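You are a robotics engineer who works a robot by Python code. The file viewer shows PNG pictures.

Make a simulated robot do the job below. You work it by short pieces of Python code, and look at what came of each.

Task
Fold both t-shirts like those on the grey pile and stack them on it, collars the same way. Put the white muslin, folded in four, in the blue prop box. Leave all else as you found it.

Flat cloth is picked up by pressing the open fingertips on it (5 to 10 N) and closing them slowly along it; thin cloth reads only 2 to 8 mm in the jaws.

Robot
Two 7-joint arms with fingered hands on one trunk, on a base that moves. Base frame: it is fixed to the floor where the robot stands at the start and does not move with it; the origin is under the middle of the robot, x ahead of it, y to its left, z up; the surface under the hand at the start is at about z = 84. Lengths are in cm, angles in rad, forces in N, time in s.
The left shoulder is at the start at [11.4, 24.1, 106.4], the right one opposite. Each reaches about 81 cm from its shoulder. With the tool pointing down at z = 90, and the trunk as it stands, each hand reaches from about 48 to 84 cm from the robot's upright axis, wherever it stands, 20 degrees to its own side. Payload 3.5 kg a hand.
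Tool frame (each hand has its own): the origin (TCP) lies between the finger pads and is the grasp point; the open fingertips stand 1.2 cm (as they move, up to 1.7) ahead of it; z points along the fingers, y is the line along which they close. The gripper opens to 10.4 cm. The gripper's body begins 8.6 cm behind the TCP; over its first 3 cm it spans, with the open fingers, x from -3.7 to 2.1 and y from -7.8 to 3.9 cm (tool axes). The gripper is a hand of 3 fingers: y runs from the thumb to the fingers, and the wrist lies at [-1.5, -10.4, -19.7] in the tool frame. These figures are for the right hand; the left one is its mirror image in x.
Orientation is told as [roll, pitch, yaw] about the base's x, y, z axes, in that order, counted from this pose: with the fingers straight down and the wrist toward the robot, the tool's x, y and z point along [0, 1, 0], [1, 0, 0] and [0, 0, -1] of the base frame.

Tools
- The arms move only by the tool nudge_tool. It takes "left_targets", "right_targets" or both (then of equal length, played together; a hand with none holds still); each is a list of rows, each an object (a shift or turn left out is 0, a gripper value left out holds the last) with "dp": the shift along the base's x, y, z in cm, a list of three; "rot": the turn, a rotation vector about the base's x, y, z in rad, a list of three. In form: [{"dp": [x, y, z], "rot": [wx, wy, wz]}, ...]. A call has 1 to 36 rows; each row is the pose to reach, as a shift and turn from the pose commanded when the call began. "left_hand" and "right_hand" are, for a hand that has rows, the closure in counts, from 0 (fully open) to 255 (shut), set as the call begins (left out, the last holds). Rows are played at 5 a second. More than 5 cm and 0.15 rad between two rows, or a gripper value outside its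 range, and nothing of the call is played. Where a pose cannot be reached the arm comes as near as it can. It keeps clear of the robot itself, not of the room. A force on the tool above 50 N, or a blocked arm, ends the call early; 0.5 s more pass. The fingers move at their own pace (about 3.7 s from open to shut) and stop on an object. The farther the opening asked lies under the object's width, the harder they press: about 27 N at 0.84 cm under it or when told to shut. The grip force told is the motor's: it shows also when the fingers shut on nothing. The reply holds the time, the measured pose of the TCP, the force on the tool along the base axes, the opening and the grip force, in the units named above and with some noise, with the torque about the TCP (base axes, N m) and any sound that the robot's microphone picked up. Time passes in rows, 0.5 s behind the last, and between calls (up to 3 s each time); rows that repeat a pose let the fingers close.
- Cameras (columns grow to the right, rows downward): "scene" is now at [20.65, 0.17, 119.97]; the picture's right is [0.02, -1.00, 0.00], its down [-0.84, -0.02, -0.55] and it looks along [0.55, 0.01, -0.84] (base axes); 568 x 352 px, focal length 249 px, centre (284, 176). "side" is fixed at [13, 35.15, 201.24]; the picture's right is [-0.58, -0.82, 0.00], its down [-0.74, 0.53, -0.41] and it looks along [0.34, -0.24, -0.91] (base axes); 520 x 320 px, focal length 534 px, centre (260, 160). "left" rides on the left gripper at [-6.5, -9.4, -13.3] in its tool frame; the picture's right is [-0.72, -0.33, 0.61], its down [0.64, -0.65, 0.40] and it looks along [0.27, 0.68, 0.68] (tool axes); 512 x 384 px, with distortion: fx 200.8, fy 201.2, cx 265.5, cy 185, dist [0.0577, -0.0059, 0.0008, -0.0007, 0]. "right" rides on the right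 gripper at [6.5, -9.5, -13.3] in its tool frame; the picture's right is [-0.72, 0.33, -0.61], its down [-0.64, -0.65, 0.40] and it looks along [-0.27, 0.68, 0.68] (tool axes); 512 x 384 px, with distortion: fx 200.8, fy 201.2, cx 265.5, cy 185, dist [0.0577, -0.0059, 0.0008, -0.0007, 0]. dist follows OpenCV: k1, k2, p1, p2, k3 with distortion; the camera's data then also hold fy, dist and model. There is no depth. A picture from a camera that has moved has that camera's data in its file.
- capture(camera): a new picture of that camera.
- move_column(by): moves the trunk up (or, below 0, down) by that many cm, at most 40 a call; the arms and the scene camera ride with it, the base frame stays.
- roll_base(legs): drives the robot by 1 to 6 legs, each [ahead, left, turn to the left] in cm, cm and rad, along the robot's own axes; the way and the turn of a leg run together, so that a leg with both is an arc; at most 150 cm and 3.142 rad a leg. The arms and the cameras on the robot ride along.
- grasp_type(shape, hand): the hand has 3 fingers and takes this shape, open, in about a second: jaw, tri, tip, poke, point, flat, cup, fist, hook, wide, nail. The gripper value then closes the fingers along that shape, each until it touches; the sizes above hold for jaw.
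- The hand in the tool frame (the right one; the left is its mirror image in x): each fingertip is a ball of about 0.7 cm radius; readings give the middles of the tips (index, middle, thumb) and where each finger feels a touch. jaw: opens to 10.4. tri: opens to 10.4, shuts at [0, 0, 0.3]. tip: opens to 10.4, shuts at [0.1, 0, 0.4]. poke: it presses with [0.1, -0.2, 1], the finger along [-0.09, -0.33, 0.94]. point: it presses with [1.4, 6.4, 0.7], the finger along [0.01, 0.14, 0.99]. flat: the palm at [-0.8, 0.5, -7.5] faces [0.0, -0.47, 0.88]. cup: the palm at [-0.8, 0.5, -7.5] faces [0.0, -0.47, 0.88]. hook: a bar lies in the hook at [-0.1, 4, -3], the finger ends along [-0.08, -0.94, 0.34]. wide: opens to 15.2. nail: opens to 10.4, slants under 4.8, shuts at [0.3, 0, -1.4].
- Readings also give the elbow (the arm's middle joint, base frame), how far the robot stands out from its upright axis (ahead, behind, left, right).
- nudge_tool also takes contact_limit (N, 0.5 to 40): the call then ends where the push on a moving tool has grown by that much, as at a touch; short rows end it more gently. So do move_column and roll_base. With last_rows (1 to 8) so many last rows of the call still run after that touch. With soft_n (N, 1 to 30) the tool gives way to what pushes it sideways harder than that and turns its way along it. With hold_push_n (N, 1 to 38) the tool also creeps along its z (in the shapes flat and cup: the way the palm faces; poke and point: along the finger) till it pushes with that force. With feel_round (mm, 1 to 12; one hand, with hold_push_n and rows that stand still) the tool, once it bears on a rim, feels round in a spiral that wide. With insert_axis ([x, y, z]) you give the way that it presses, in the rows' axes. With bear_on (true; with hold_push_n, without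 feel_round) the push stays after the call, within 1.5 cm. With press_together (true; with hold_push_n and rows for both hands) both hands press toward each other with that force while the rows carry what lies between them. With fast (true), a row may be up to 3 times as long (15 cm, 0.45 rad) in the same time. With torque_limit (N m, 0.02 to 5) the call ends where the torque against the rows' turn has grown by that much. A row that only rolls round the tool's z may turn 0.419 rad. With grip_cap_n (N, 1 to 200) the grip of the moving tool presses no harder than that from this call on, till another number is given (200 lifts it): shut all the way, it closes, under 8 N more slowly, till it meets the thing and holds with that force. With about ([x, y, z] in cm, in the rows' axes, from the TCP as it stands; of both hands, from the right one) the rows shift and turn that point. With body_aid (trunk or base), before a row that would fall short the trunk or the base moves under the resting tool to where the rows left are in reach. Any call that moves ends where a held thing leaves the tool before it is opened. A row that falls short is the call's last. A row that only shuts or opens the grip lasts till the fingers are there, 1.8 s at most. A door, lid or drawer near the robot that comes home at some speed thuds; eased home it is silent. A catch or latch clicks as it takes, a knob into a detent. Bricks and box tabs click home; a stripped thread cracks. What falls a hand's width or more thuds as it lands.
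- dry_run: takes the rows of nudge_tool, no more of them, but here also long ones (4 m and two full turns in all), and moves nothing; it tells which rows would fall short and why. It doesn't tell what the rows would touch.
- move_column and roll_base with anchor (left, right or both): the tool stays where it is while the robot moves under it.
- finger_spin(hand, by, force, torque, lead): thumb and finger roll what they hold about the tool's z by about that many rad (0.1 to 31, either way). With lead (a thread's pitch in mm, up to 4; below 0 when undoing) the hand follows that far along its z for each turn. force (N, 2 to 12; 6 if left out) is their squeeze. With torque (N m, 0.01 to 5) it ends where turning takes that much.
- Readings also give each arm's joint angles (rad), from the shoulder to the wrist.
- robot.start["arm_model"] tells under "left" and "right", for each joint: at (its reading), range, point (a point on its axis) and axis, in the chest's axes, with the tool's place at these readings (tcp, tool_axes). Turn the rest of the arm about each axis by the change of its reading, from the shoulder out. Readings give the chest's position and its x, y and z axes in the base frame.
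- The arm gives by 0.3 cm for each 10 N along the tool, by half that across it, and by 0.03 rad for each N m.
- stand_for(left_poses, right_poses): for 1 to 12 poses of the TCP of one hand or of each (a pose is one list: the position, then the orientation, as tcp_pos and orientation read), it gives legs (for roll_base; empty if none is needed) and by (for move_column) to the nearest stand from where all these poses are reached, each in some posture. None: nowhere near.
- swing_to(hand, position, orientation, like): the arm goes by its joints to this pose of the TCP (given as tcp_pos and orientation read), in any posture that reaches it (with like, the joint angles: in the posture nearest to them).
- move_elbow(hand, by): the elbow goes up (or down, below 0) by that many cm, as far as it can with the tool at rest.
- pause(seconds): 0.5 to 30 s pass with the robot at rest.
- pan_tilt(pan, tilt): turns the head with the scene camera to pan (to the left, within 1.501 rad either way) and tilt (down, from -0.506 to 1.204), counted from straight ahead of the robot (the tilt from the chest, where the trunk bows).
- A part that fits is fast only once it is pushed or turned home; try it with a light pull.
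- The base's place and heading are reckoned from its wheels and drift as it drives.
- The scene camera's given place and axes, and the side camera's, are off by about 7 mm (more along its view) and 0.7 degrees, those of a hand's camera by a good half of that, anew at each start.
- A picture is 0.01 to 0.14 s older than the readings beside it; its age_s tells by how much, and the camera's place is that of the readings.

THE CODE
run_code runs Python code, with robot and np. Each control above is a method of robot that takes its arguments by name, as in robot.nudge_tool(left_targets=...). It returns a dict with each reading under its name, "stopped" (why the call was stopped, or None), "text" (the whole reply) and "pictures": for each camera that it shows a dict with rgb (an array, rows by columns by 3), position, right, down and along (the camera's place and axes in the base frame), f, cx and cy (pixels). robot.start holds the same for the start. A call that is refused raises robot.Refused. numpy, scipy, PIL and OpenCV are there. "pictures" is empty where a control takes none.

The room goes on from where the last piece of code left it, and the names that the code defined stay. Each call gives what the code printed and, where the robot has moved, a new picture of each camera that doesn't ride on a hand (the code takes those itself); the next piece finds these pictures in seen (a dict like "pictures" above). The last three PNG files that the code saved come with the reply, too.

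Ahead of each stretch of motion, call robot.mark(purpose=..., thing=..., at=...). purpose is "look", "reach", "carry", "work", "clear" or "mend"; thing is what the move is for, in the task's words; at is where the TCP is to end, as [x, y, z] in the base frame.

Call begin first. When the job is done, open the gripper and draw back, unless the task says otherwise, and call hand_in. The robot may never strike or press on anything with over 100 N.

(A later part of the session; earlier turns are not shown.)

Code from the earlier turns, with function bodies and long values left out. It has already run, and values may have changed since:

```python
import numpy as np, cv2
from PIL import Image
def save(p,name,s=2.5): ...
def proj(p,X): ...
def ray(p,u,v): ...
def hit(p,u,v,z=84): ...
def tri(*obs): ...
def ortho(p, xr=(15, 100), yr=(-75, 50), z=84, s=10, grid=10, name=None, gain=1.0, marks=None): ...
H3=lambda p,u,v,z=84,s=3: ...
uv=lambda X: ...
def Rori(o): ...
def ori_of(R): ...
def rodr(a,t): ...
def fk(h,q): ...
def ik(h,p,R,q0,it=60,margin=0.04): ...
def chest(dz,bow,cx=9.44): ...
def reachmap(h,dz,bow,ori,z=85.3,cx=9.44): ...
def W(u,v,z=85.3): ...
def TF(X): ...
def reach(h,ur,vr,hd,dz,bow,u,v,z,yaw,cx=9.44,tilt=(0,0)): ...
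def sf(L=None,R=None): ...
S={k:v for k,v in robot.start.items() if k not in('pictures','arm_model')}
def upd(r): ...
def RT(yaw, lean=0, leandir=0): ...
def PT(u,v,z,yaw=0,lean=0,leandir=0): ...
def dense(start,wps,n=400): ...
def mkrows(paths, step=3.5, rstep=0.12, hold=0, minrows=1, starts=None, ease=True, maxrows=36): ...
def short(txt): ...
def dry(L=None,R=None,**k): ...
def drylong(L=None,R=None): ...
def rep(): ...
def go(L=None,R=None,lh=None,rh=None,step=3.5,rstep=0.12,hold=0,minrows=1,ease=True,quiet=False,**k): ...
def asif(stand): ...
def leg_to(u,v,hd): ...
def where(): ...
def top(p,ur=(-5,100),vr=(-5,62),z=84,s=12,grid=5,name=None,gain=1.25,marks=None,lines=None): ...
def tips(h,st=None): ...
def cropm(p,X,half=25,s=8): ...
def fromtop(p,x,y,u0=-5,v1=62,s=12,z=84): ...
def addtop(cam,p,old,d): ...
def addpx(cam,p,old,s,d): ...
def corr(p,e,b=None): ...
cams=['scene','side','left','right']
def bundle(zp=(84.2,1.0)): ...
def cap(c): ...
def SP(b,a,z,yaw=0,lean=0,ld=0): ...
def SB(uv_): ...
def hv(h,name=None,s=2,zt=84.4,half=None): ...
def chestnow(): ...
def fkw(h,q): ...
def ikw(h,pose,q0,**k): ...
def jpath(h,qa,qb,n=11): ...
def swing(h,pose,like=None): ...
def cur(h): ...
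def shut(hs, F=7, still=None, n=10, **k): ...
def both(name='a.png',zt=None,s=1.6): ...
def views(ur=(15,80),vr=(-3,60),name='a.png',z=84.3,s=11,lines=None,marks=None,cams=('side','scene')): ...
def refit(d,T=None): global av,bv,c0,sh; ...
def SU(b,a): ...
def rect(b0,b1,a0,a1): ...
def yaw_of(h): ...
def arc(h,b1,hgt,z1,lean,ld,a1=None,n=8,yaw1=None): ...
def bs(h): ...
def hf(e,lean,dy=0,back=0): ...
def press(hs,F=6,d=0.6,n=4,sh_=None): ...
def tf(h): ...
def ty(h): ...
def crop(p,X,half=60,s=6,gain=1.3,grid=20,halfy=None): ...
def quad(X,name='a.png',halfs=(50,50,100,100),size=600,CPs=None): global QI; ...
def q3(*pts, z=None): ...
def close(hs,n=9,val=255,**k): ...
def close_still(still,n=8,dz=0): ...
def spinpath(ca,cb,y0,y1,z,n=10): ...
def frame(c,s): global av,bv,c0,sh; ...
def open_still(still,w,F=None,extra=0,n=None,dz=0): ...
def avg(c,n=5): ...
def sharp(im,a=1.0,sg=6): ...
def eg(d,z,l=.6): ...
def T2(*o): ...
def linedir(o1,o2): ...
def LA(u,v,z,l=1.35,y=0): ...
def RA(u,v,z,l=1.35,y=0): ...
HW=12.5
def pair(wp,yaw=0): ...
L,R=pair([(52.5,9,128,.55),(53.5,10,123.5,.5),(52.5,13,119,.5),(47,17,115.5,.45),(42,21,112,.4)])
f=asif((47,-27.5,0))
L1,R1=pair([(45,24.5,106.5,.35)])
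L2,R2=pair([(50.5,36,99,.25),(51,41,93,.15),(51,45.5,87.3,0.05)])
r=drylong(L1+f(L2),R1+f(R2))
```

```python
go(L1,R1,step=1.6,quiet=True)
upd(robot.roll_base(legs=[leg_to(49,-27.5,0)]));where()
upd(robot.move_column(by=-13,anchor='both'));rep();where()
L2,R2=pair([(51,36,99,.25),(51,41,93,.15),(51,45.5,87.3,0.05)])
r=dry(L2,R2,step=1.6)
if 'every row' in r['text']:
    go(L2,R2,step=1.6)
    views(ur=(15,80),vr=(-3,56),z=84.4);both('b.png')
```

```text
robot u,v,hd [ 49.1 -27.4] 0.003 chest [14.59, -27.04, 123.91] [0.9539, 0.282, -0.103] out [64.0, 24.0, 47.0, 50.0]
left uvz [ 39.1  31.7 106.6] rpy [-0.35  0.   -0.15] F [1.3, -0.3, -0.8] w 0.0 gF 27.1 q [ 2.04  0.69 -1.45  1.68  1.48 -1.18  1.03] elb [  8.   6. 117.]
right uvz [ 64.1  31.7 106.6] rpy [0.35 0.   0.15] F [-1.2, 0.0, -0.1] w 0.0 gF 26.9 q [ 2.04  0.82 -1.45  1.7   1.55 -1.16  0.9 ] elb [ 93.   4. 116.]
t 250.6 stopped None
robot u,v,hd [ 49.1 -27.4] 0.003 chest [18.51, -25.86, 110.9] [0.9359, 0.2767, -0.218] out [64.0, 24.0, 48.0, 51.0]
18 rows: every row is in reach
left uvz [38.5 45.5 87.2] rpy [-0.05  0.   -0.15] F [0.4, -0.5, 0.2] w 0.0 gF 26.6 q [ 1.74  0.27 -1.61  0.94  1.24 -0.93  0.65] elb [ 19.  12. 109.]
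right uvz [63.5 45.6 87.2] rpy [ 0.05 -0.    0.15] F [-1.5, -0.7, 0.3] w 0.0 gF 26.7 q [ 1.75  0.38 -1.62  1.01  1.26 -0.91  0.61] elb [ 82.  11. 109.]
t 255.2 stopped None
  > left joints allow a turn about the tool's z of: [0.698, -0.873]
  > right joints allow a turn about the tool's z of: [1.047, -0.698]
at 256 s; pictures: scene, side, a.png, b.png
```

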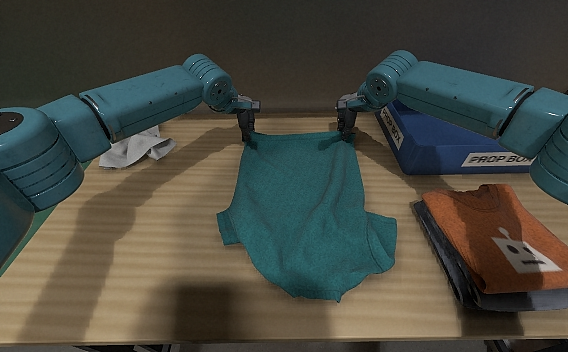

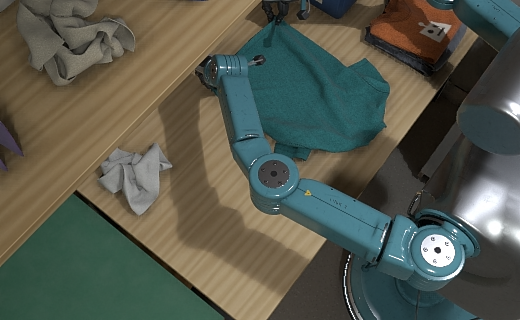

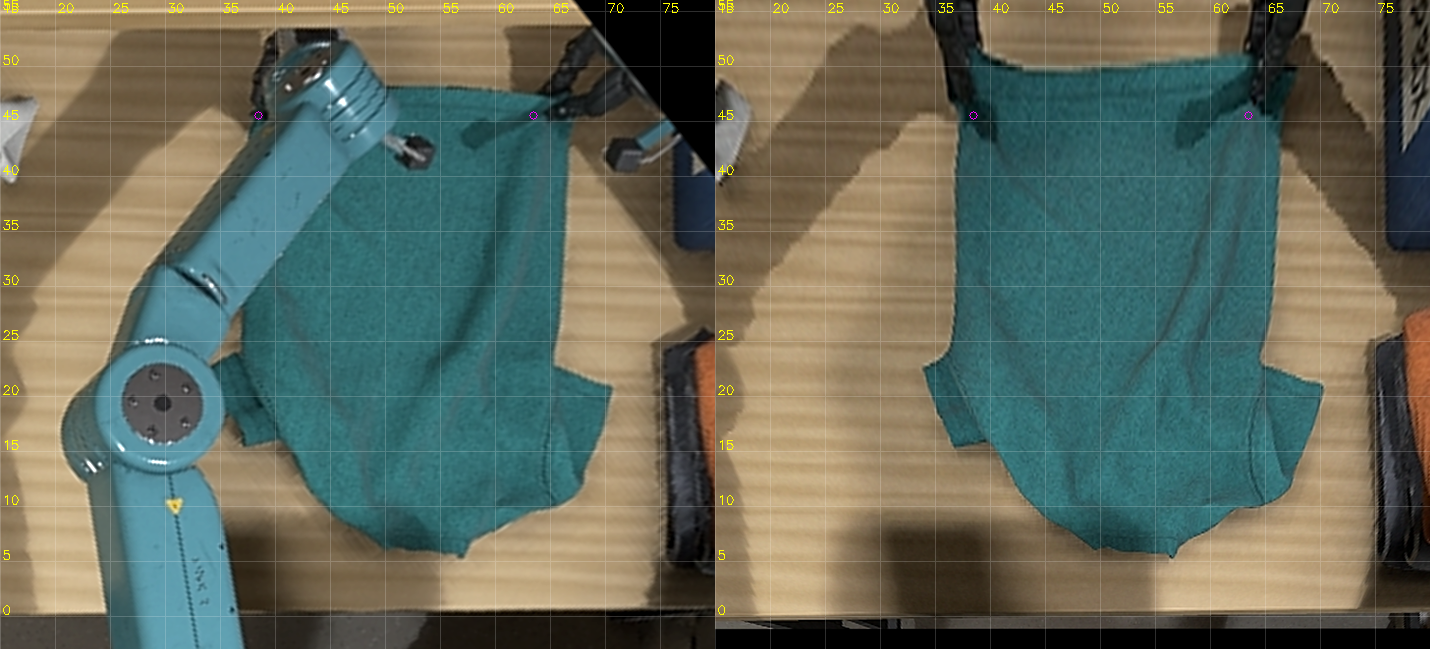

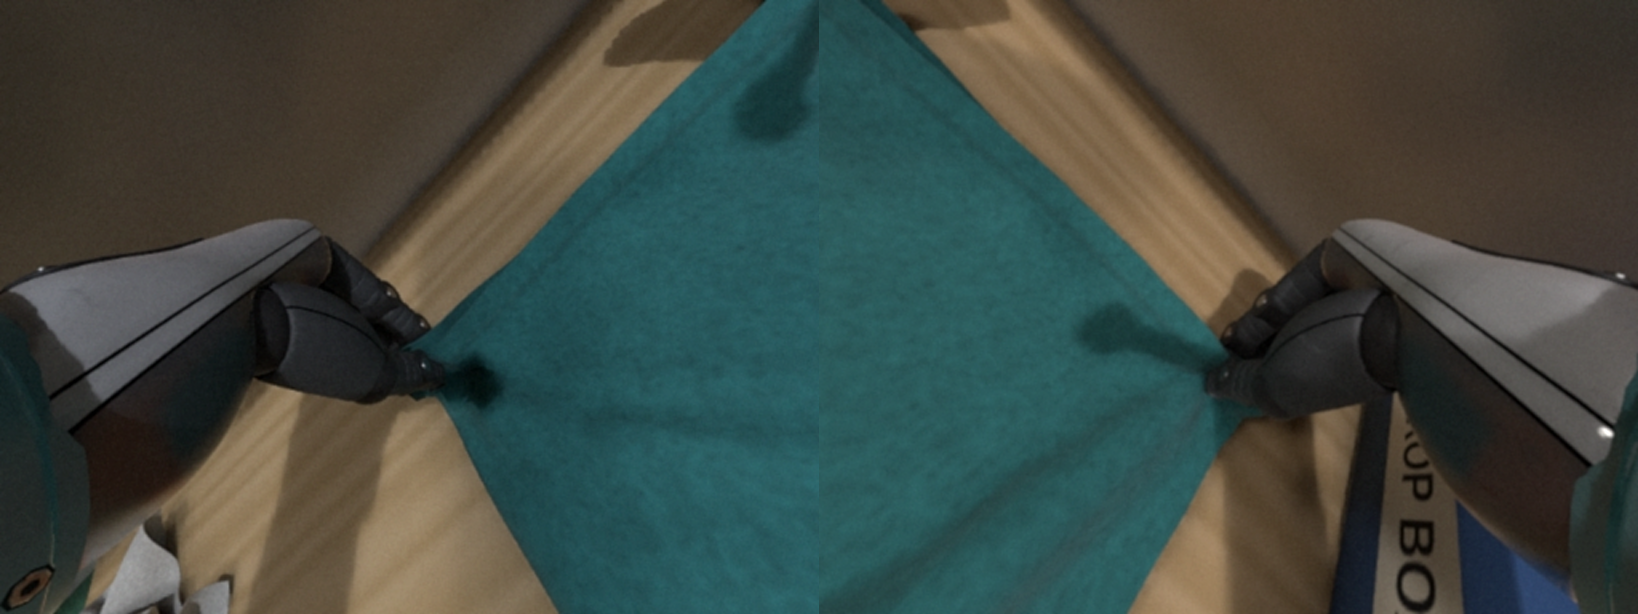

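```python
robot.mark(purpose='clear',thing='teal t-shirt',at=[float(a) for a in W(76,20,98)])
L=[LA(38.3,46.0,86.2,0,-.15),LA(37.6,48.8,86.1,0,-.15)];R=[RA(63.7,46.0,86.2,0,.15),RA(64.4,48.8,86.1,0,.15)]
L3=[PT(37,47,90,-.25),PT(30,32,96,-.6),PT(24,23,96,-.9)];R3=[PT(64.5,47,90,.25),PT(68,33,98,.5),PT(72,22,98,.8)]
r=drylong(L+L3,R+R3)
if 'every row' in r['text']:
    go(L,R,lh=195,rh=195,minrows=6,ease=False,quiet=True)
    go(L3,R3)
    views(ur=(15,80),vr=(-3,56),z=84.4);both('b.png')
```

```text
every row is in reach
left uvz [24. 23. 96.] rpy [-0.   0.  -0.9] F [0.3, -0.4, -0.2] w 2.56 gF 0.1 q [ 1.84  1.19 -1.45  1.96  1.74 -1.08 -0.15] elb [ -2.  -4. 112.]
right uvz [72.  21.9 98. ] rpy [-0.  -0.   0.8] F [0.2, -0.7, -0.5] w 2.39 gF 0.1 q [ 1.91  1.19 -1.46  2.06  1.65 -1.1   0.1 ] elb [100.  -4. 112.]
t 260.5 stopped None
  > left joints allow a turn about the tool's z of: [2.793, -2.967]
  > right joints allow a turn about the tool's z of: [3.142, -2.967]
at 261 s; pictures: scene, side, a.png, b.png
```

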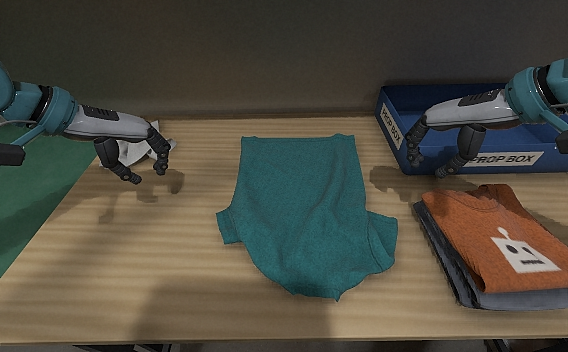

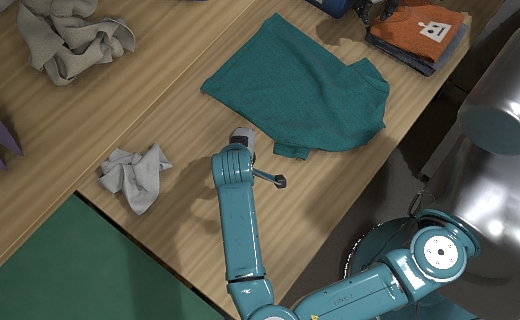

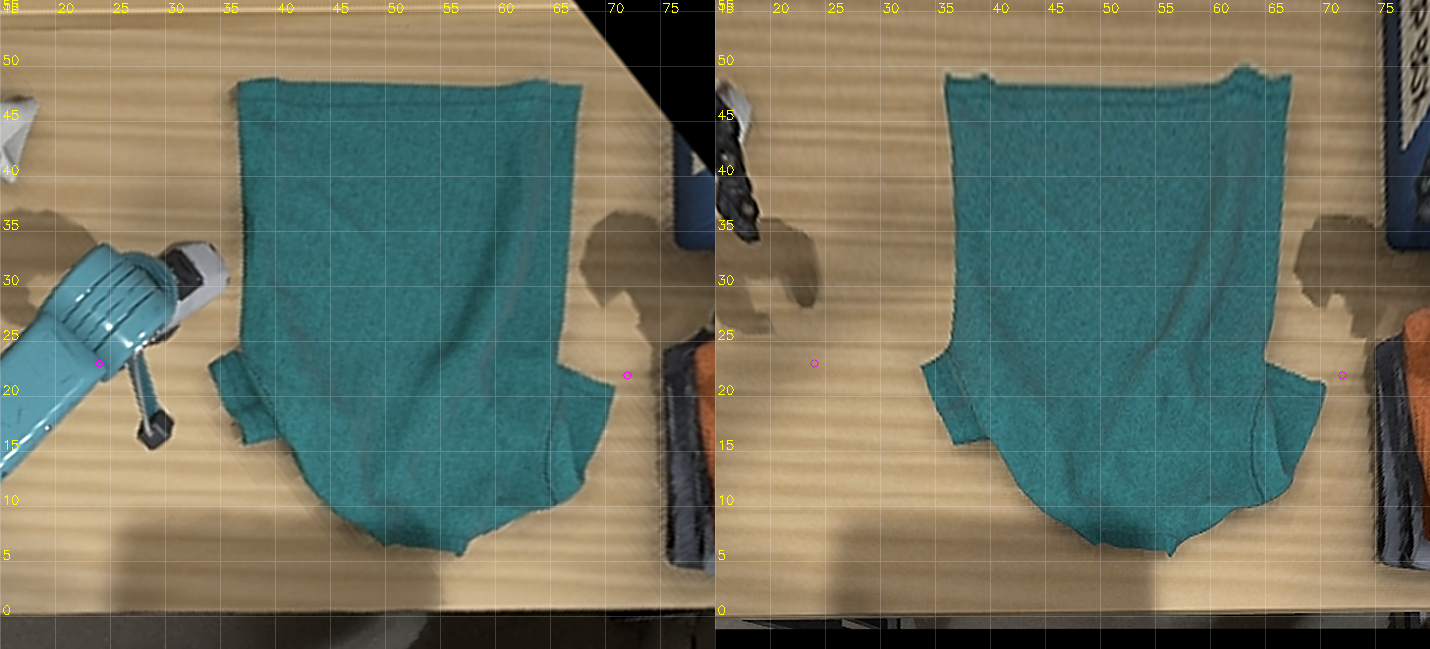

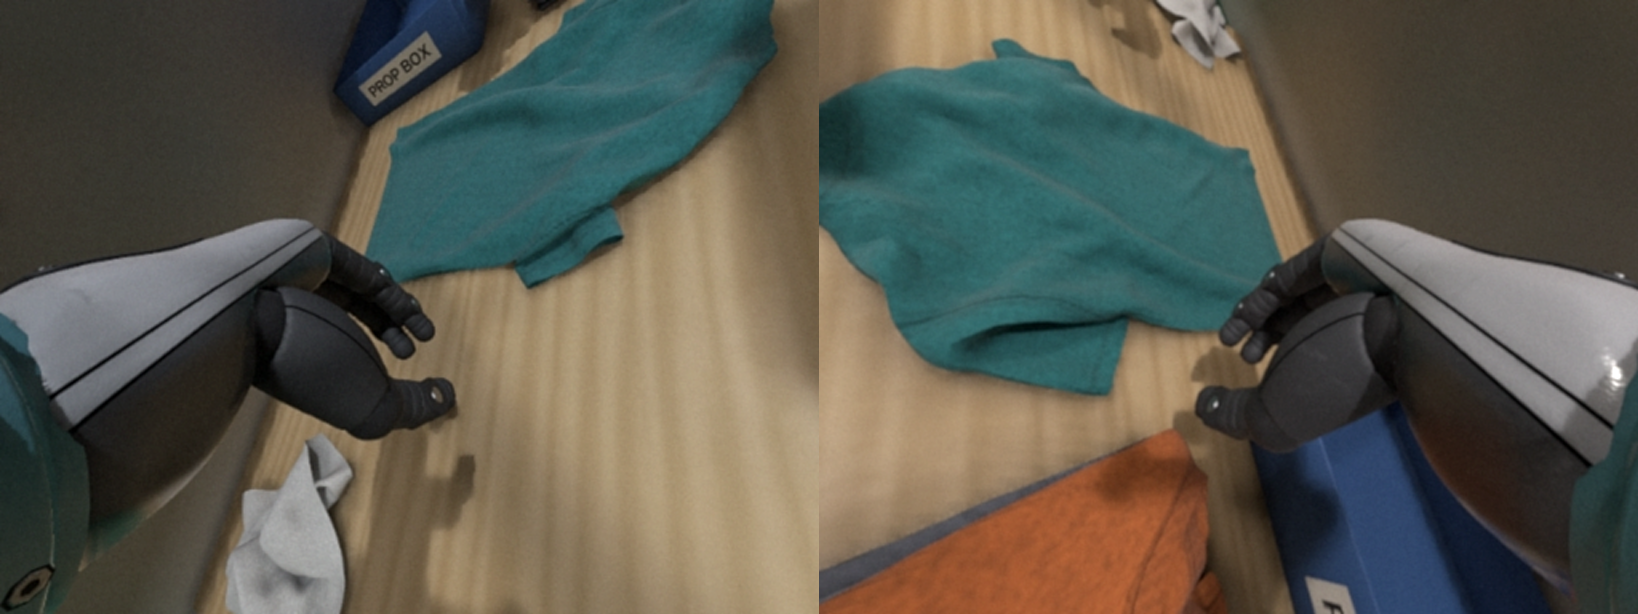

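```python
robot.mark(purpose='reach',thing='teal t-shirt, cuffs',at=[float(a) for a in W(37.6,17.3,85.3)])
L=[PT(33,19,92,-.3),PT(37.6,17.3,87.2,.05)];R=[PT(69.5,20.5,92,.8),PT(68.8,20,87.2,.8)]
r=drylong(L+[PT(37.6,17.3,85.3,.05),PT(30,17,85.3,-.4),PT(23.5,15,85.3,-.9)],R+[PT(68.8,20,85.3,.8),PT(69,18,85.3,.4),PT(69,15,85.3,.15)])
if 'every row' in r['text']:
    go(L,R,lh=240,rh=240);both(zt=84.4)
```

```text
every row is in reach
left uvz [37.6 17.4 87.2] rpy [ 0.   -0.    0.05] F [0.1, -0.2, 0.3] w 0.57 gF 0.0 q [ 1.73  0.66 -1.66  2.36  0.81 -1.65  1.76] elb [  9.   8. 109.]
right uvz [68.7 20.  87.2] rpy [0.  0.  0.8] F [-0.5, -0.3, 0.0] w 0.61 gF 0.1 q [ 1.71  1.16 -1.61  2.18  1.31 -0.87  0.3 ] elb [100.  -3. 109.]
t 263.0 stopped None
  > left joints allow a turn about the tool's z of: [4.538, -1.222]
  > right joints allow a turn about the tool's z of: [2.443, -3.316]
at 263 s; pictures: scene, side, a.png
```

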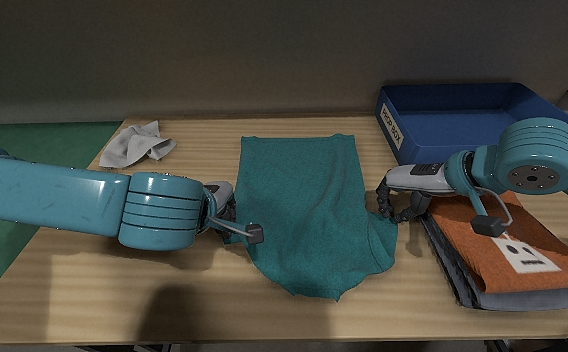

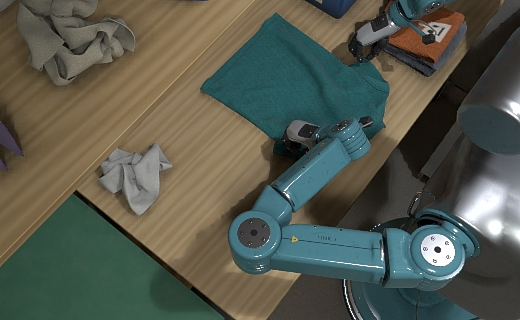

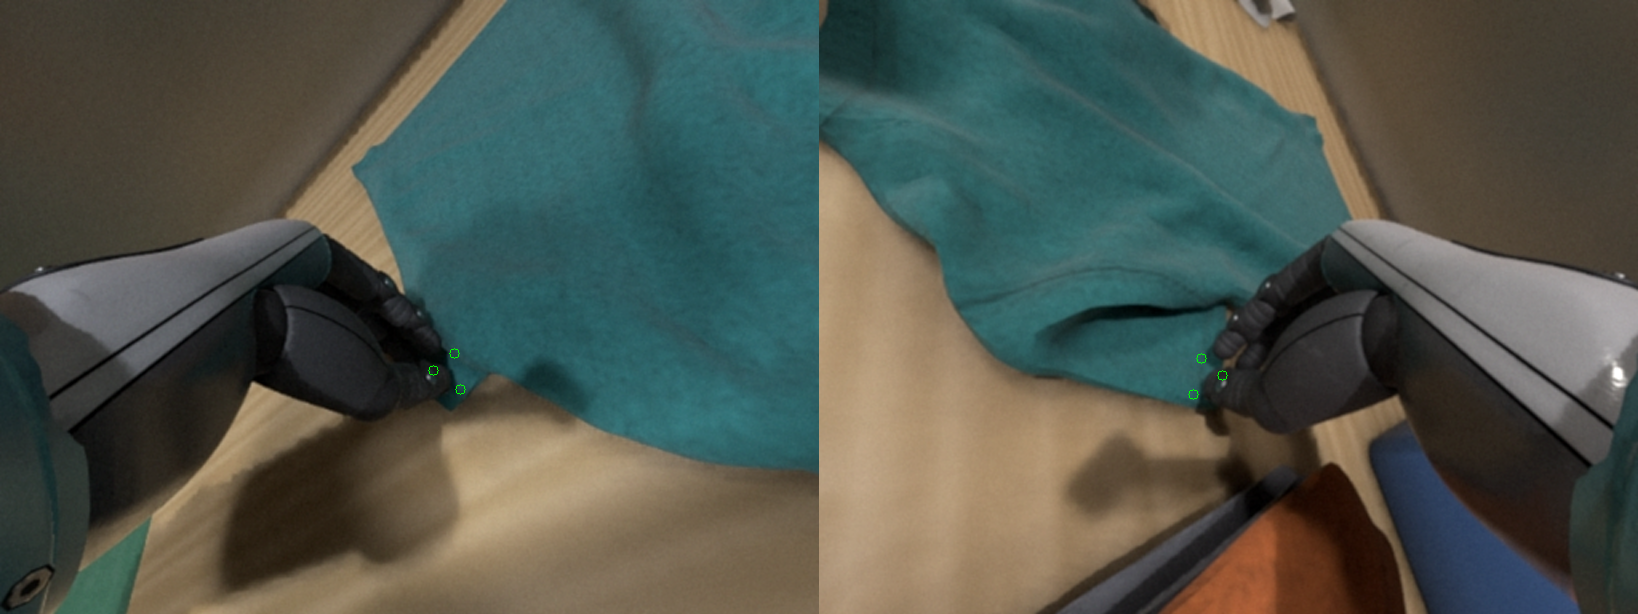

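```python
press(['left','right'],F=4,d=1.2,n=4,sh_={'left':(-.4,-.1),'right':(-.1,-.2)});print(tf('left'),tf('right'),S['left_force'],S['right_force'])
robot.mark(purpose='work',thing='spread teal t-shirt sleeves',at=[float(a) for a in W(24,15,85.3)])
zl,zr=tf('left')[2],tf('right')[2]
go([PT(31,16.5,zl,-.4),PT(25,15.5,zl,-.85)],[PT(69.3,17.3,zr,.45),PT(69,15.5,zr,.15)],step=1.0,hold_push_n=4)
views(ur=(15,80),vr=(-3,56),z=84.4);both('b.png')
```

```text
[37.22756466 17.21334742 85.326     ] [68.67541294 19.86350568 85.1935    ] [0.4, -0.8, 3.2] [0.5, -0.4, 3.7]
left uvz [25.1 15.5 85.3] rpy [ 0.   -0.   -0.85] F [1.0, -1.9, 4.1] w 0.71 gF 0.0 q [ 1.78  1.37 -1.77  2.28  1.36 -0.77  0.1 ] elb [ -4.  -9. 110.]
right uvz [69.  15.5 85. ] rpy [-0.    0.    0.15] F [1.1, -0.5, 4.7] w 0.42 gF 1.4 q [ 1.54  1.11 -1.56  2.5   0.71 -1.35  1.33] elb [ 99.  -2. 107.]
t 267.8 stopped None
  > left joints allow a turn about the tool's z of: [3.491, -0.873]
  > right joints allow a turn about the tool's z of: [1.571, -4.189]
at 269 s; pictures: scene, side, a.png, b.png
```

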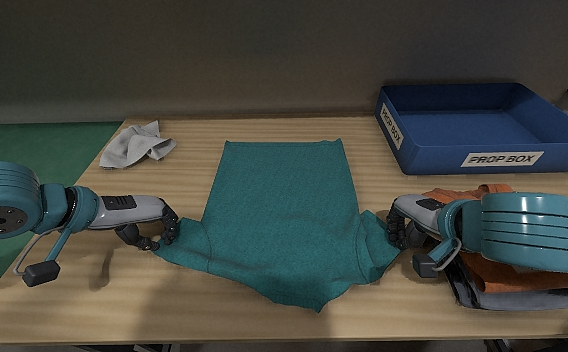

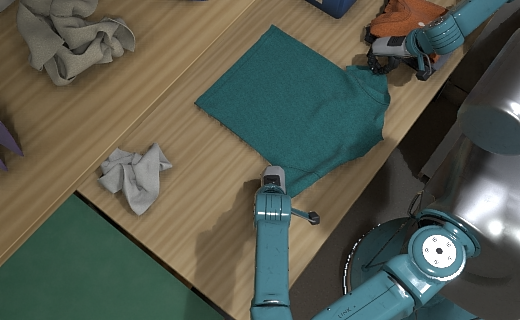

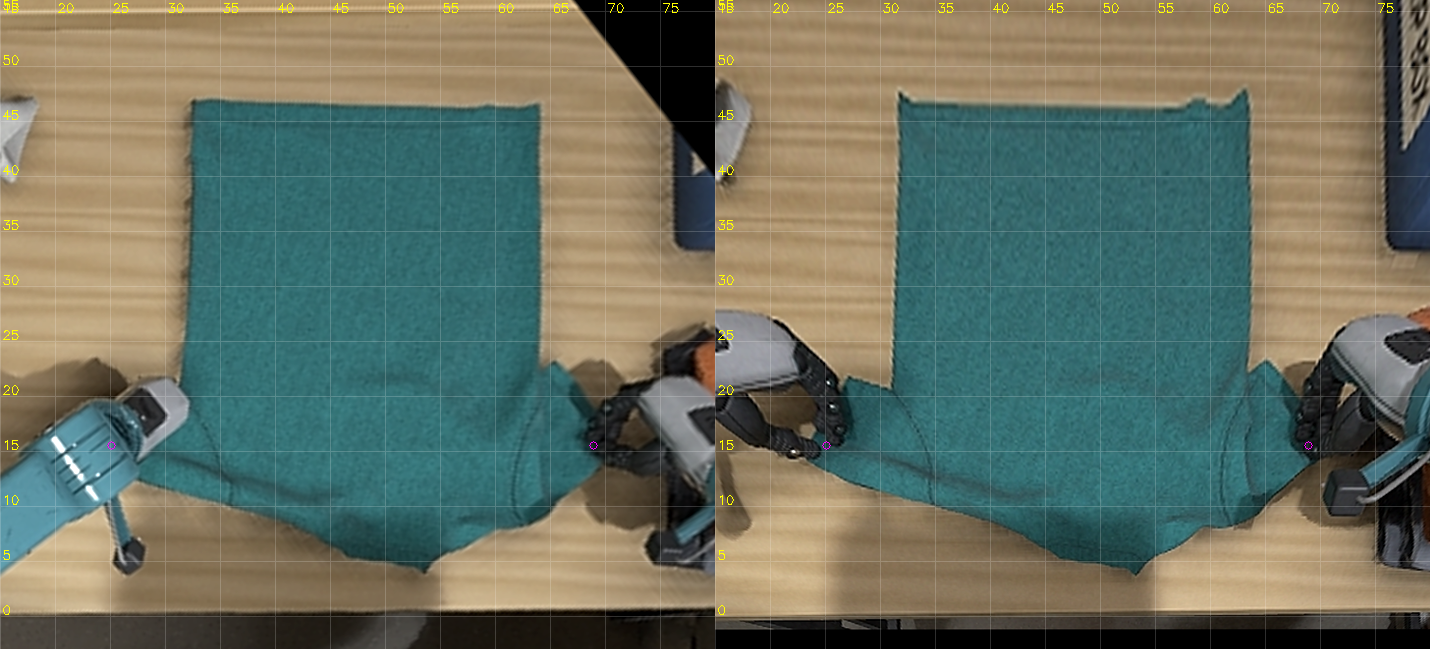

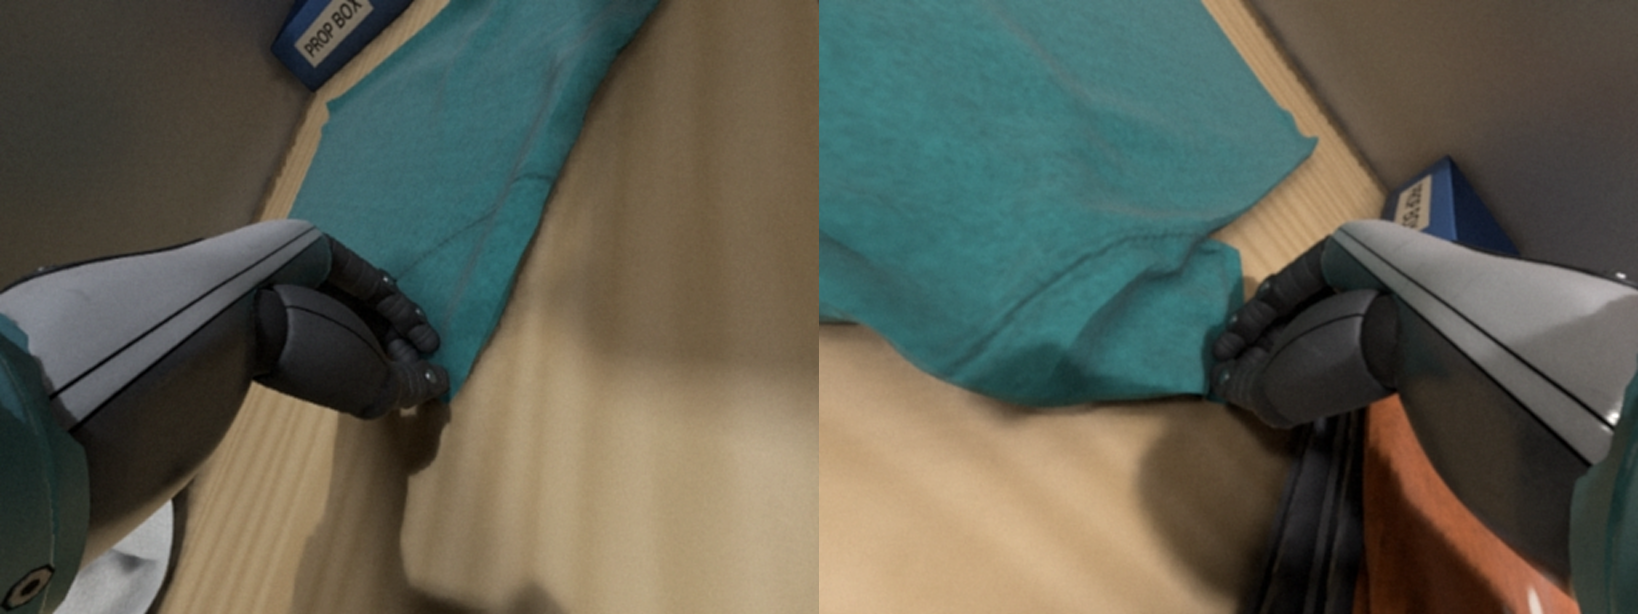

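```python
zl,zr=tf('left')[2],tf('right')[2]
go([PT(21.6,13.8,zl,-.95)],[PT(69.4,15.3,zr,.35)],step=.7,hold_push_n=4)
views(ur=(15,80),vr=(-3,56),z=84.4);both('b.png')
```

```text
left uvz [21.6 13.8 85.2] rpy [ 0.   -0.   -0.95] F [1.6, -2.1, 4.9] w 0.5 gF 0.0 q [ 1.77  1.49 -1.76  2.26  1.58 -0.78 -0.24] elb [ -5. -13. 110.]
right uvz [69.3 15.3 85.1] rpy [ 0.   -0.    0.35] F [-0.6, 1.0, 4.8] w 0.32 gF 0.6 q [ 1.55  1.21 -1.56  2.48  0.79 -1.14  1.08] elb [100.  -5. 107.]
t 270.6 stopped None
  > left joints allow a turn about the tool's z of: [3.316, -0.698]
  > right joints allow a turn about the tool's z of: [0.175, -4.014]
at 271 s; pictures: scene, side, a.png, b.png
```

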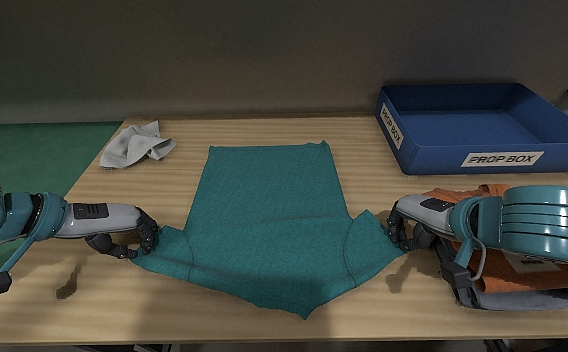

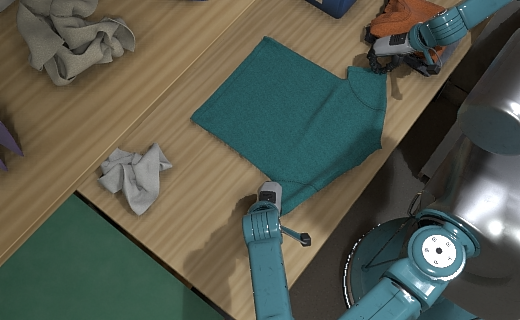

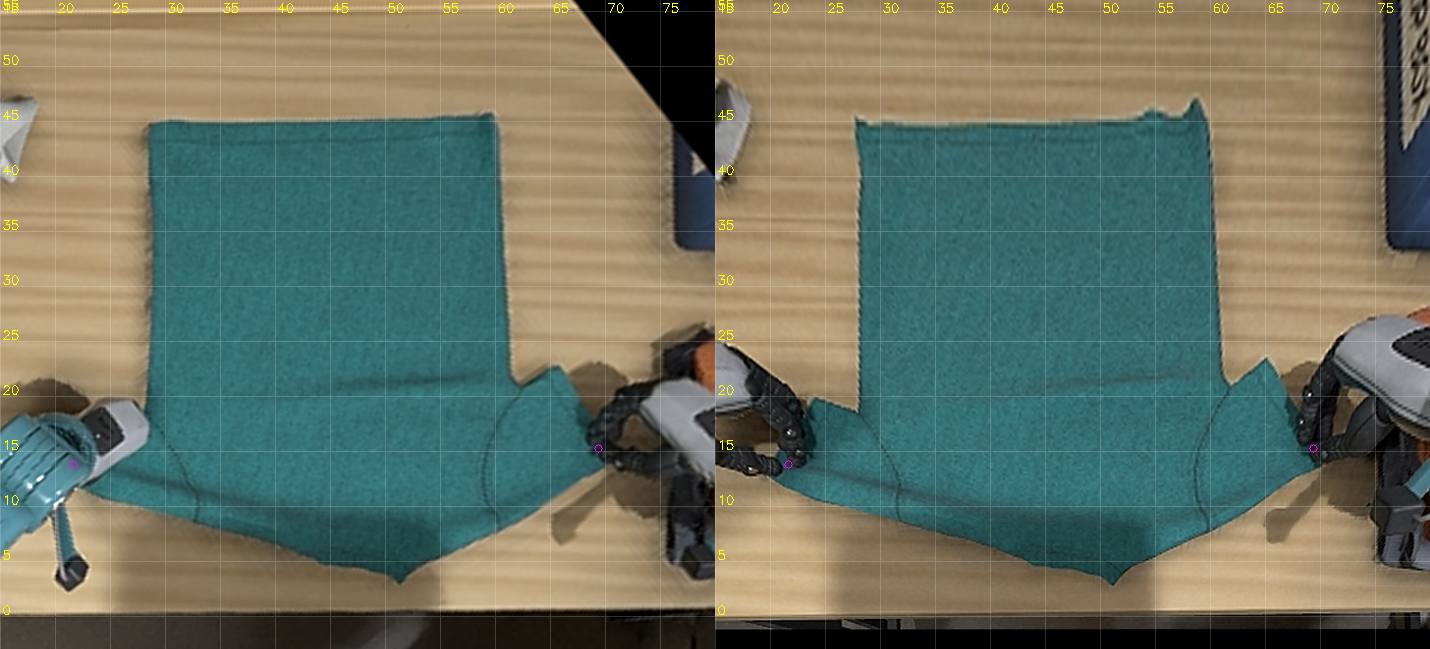

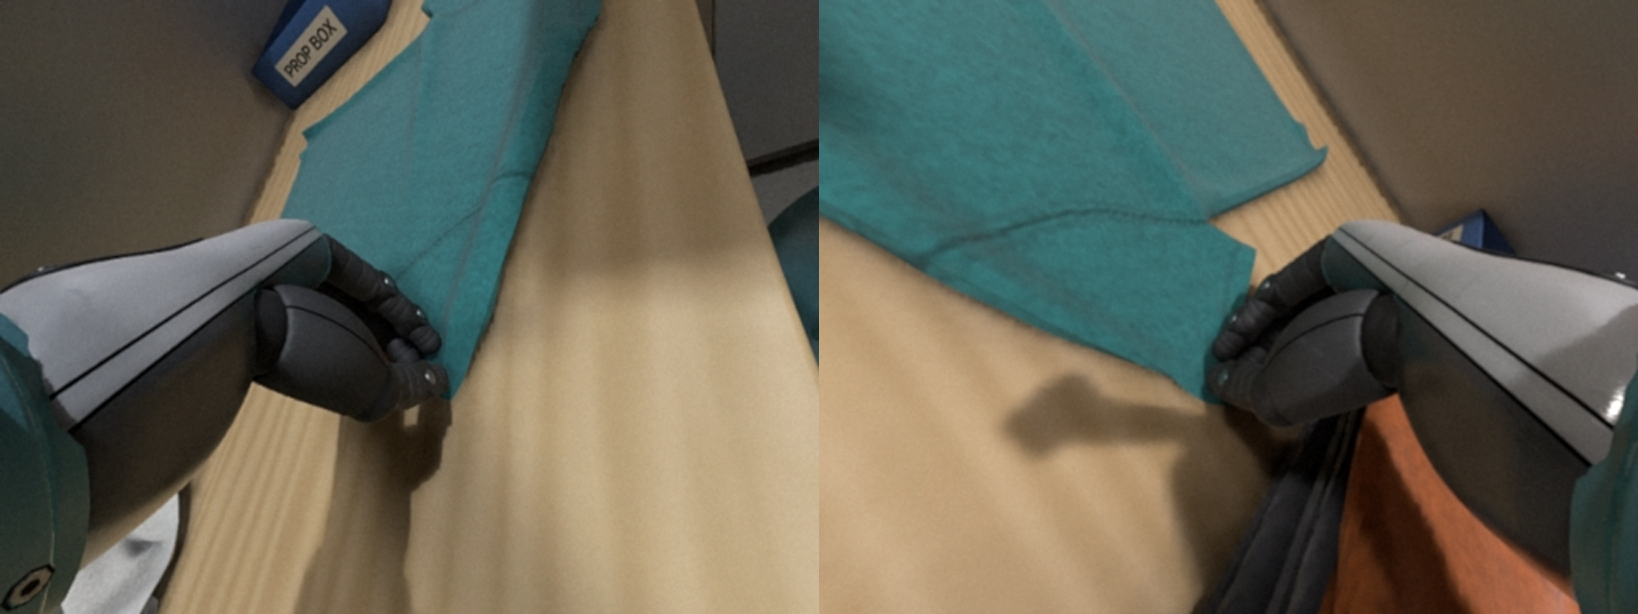

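```python
st=(47,-27.4,0.3);f=asif(st)
yL,yR=-1.35,1.0
Lp=[PT(24.3,15,91,yL),PT(24.3,15,85.3,yL),PT(36,15,102,yL),PT(46,15,87.2,yL,.35,np.pi/2),PT(50,15,87,yL,.1,np.pi/2)]
Rp=[PT(31,42.8,91,yR),PT(31,42.8,85.3,yR),PT(35,43,89,yR),PT(38.5,43,87,yR,.35,np.pi/2),PT(43,43,86.7,yR,.2,np.pi/2)]
drylong([PT(22,15,90,-1.05),PT(31,19,93,-1.3)]+f(Lp),[PT(68.5,16.5,90,.4),PT(62,32,95,.6)]+f(Rp))
```

```text
every row is in reach
at 271 s; pictures: scene, side
```

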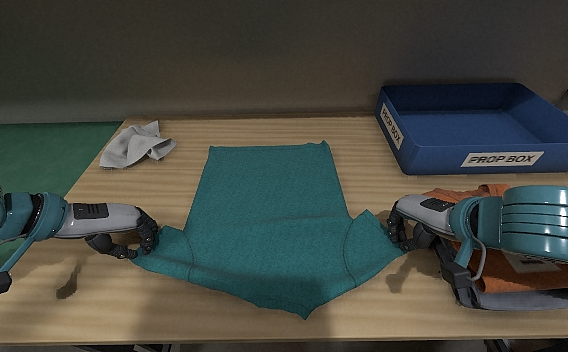

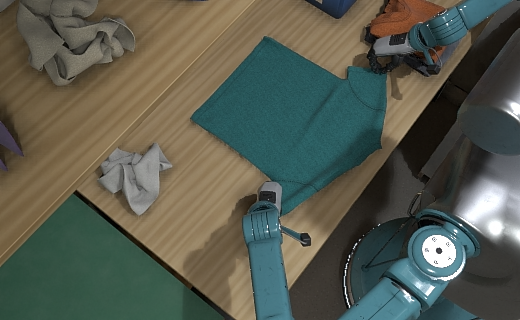

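```python
robot.mark(purpose='reach',thing='teal t-shirt, left cuff',at=[float(a) for a in W(24.1,15.9,85.3)])
go([PT(21.8,13.9,87.5,-1.0),PT(23.3,15.3,88.3,-1.25),PT(24.2,15.9,87.3,yL)],None,lh=190,minrows=7)
hv('left','a.png',zt=84.3,s=1.6)
```

```text
left uvz [24.1 15.9 87.2] rpy [ 0.    0.01 -1.35] F [0.1, 0.0, 0.6] w 2.71 gF 0.0 q [ 1.76  1.3  -1.66  2.06  1.93 -0.96 -0.74] elb [ -3.  -7. 110.]
right uvz [69.3 15.3 85.1] rpy [ 0.   -0.    0.35] F [-0.5, 0.3, 4.3] w 0.32 gF 0.2 q [ 1.55  1.21 -1.56  2.48  0.79 -1.14  1.08] elb [100.  -5. 107.]
t 272.6 stopped None
  > left joints allow a turn about the tool's z of: [2.793, -1.396]
at 273 s; pictures: scene, side, a.png
```

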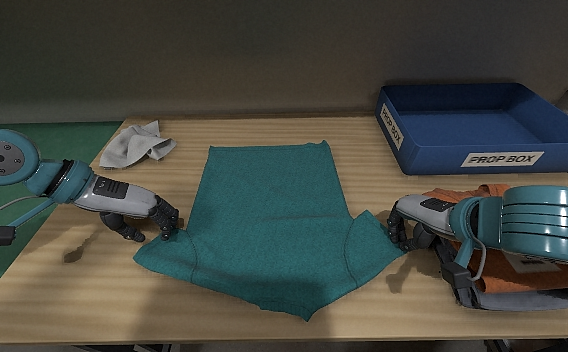

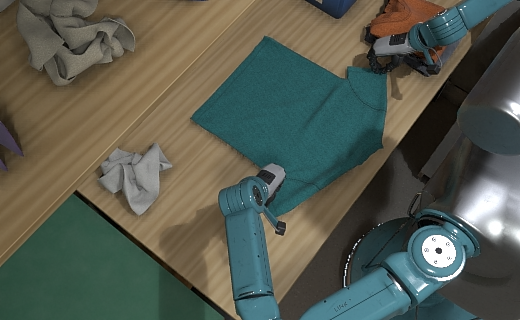

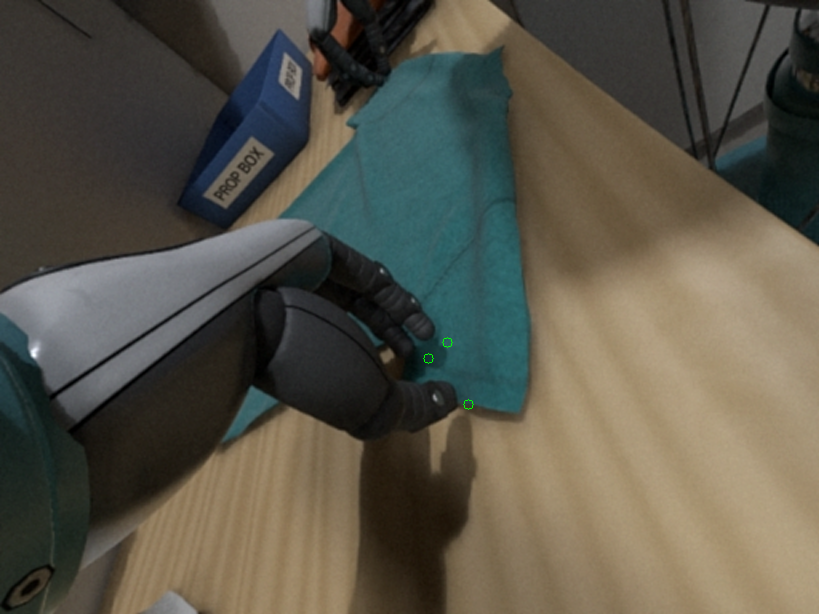

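```python
views(ur=(10,80),vr=(-5,60),name='a.png',s=11)
both('b.png')
Image.fromarray(np.hstack([cv2.resize(cap('side')['rgb'],None,fx=1.8,fy=1.8,interpolation=cv2.INTER_CUBIC)[:576],cv2.resize(cap('scene')['rgb'],(930,576),interpolation=cv2.INTER_CUBIC)])).save('c.png')
rep();where()
```

```text
left uvz [24.1 15.9 87.2] rpy [ 0.    0.01 -1.35] F [0.1, 0.0, 0.6] w 2.71 gF 0.0 q [ 1.76  1.3  -1.66  2.06  1.93 -0.96 -0.74] elb [ -3.  -7. 110.]
right uvz [69.3 15.3 85.1] rpy [ 0.   -0.    0.35] F [-0.5, 0.3, 4.3] w 0.32 gF 0.2 q [ 1.55  1.21 -1.56  2.48  0.79 -1.14  1.08] elb [100.  -5. 107.]
t 272.6 stopped None
  > left joints allow a turn about the tool's z of: [2.793, -1.396]
robot u,v,hd [ 49.1 -27.4] 0.003 chest [18.48, -25.84, 110.99] [0.9361, 0.2768, -0.2171] out [48.0, 24.0, 59.0, 57.0]
at 273 s; pictures: a.png, b.png, c.png
```

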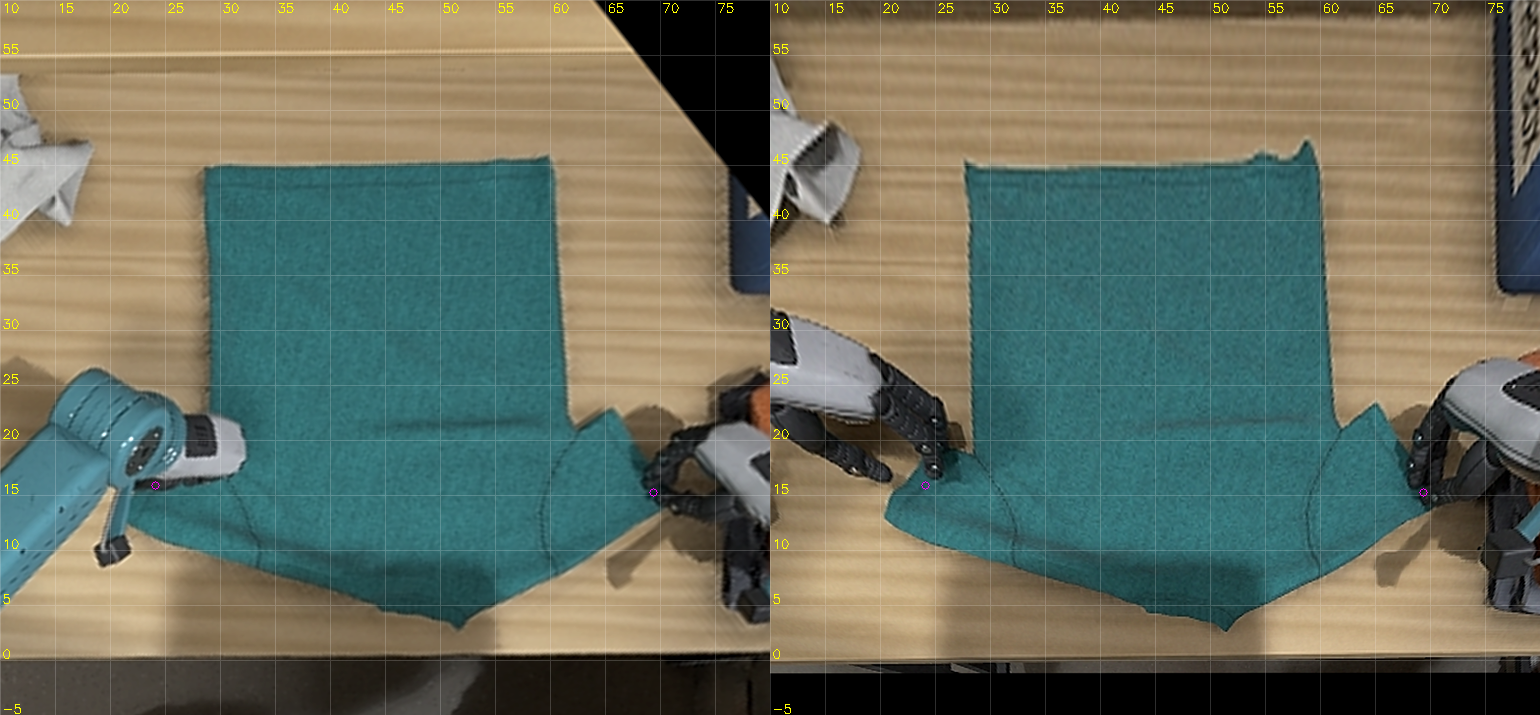

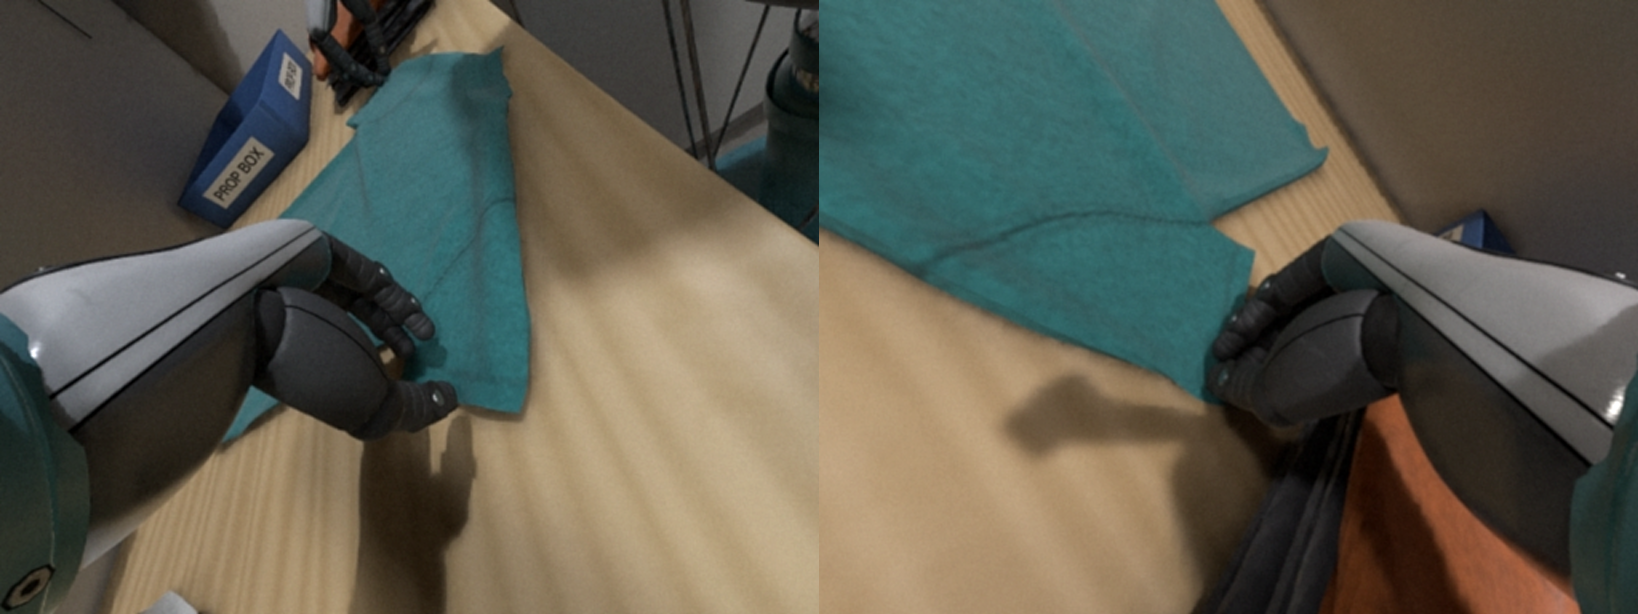

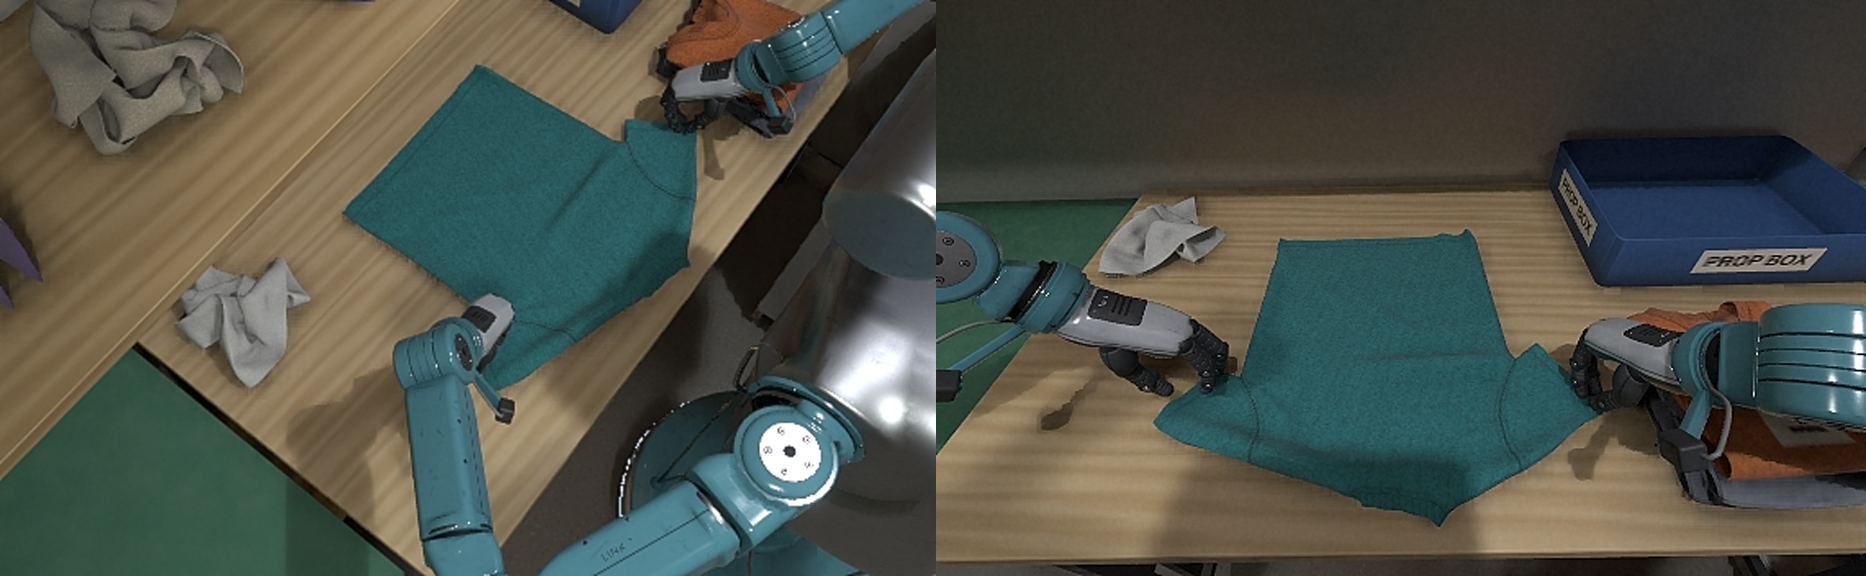

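```python
robot.mark(purpose='reach',thing='teal t-shirt, left cuff',at=[float(x) for x in W(24.4,15.6,85.3)])
press(['left'],d=1.4,n=4,sh_={'left':(0.2,-0.4)})
shut(['left'],F=6,still={'left':1},n=8)
both('b.png')
p=tf('left')
dry([PT(p[0]+1,p[1],91,-1.35),PT(p[0]+4,p[1]+1,100,-1.35)])
```

```text
left uvz [25.5 15.7 85.1] rpy [ 0.    0.   -1.35] F [-0.5, 0.2, 5.2] w 0.0 gF 27.4 q [ 1.72  1.26 -1.68  2.07  1.87 -0.9  -0.71] elb [ -3.  -6. 109.]
right uvz [69.3 15.3 85.1] rpy [ 0.   -0.    0.35] F [-0.9, 0.7, 4.2] w 0.32 gF 1.1 q [ 1.55  1.21 -1.56  2.48  0.79 -1.14  1.08] elb [100.  -5. 107.]
t 276.1 stopped None
  > left_mean force: [-0.17, 0.13, 5.55]
  > right_mean force: [-0.47, 0.55, 4.34]
  > left joints allow a turn about the tool's z of: [2.967, -2.793]
6 rows: every row is in reach
at 278 s; pictures: scene, side, b.png
```

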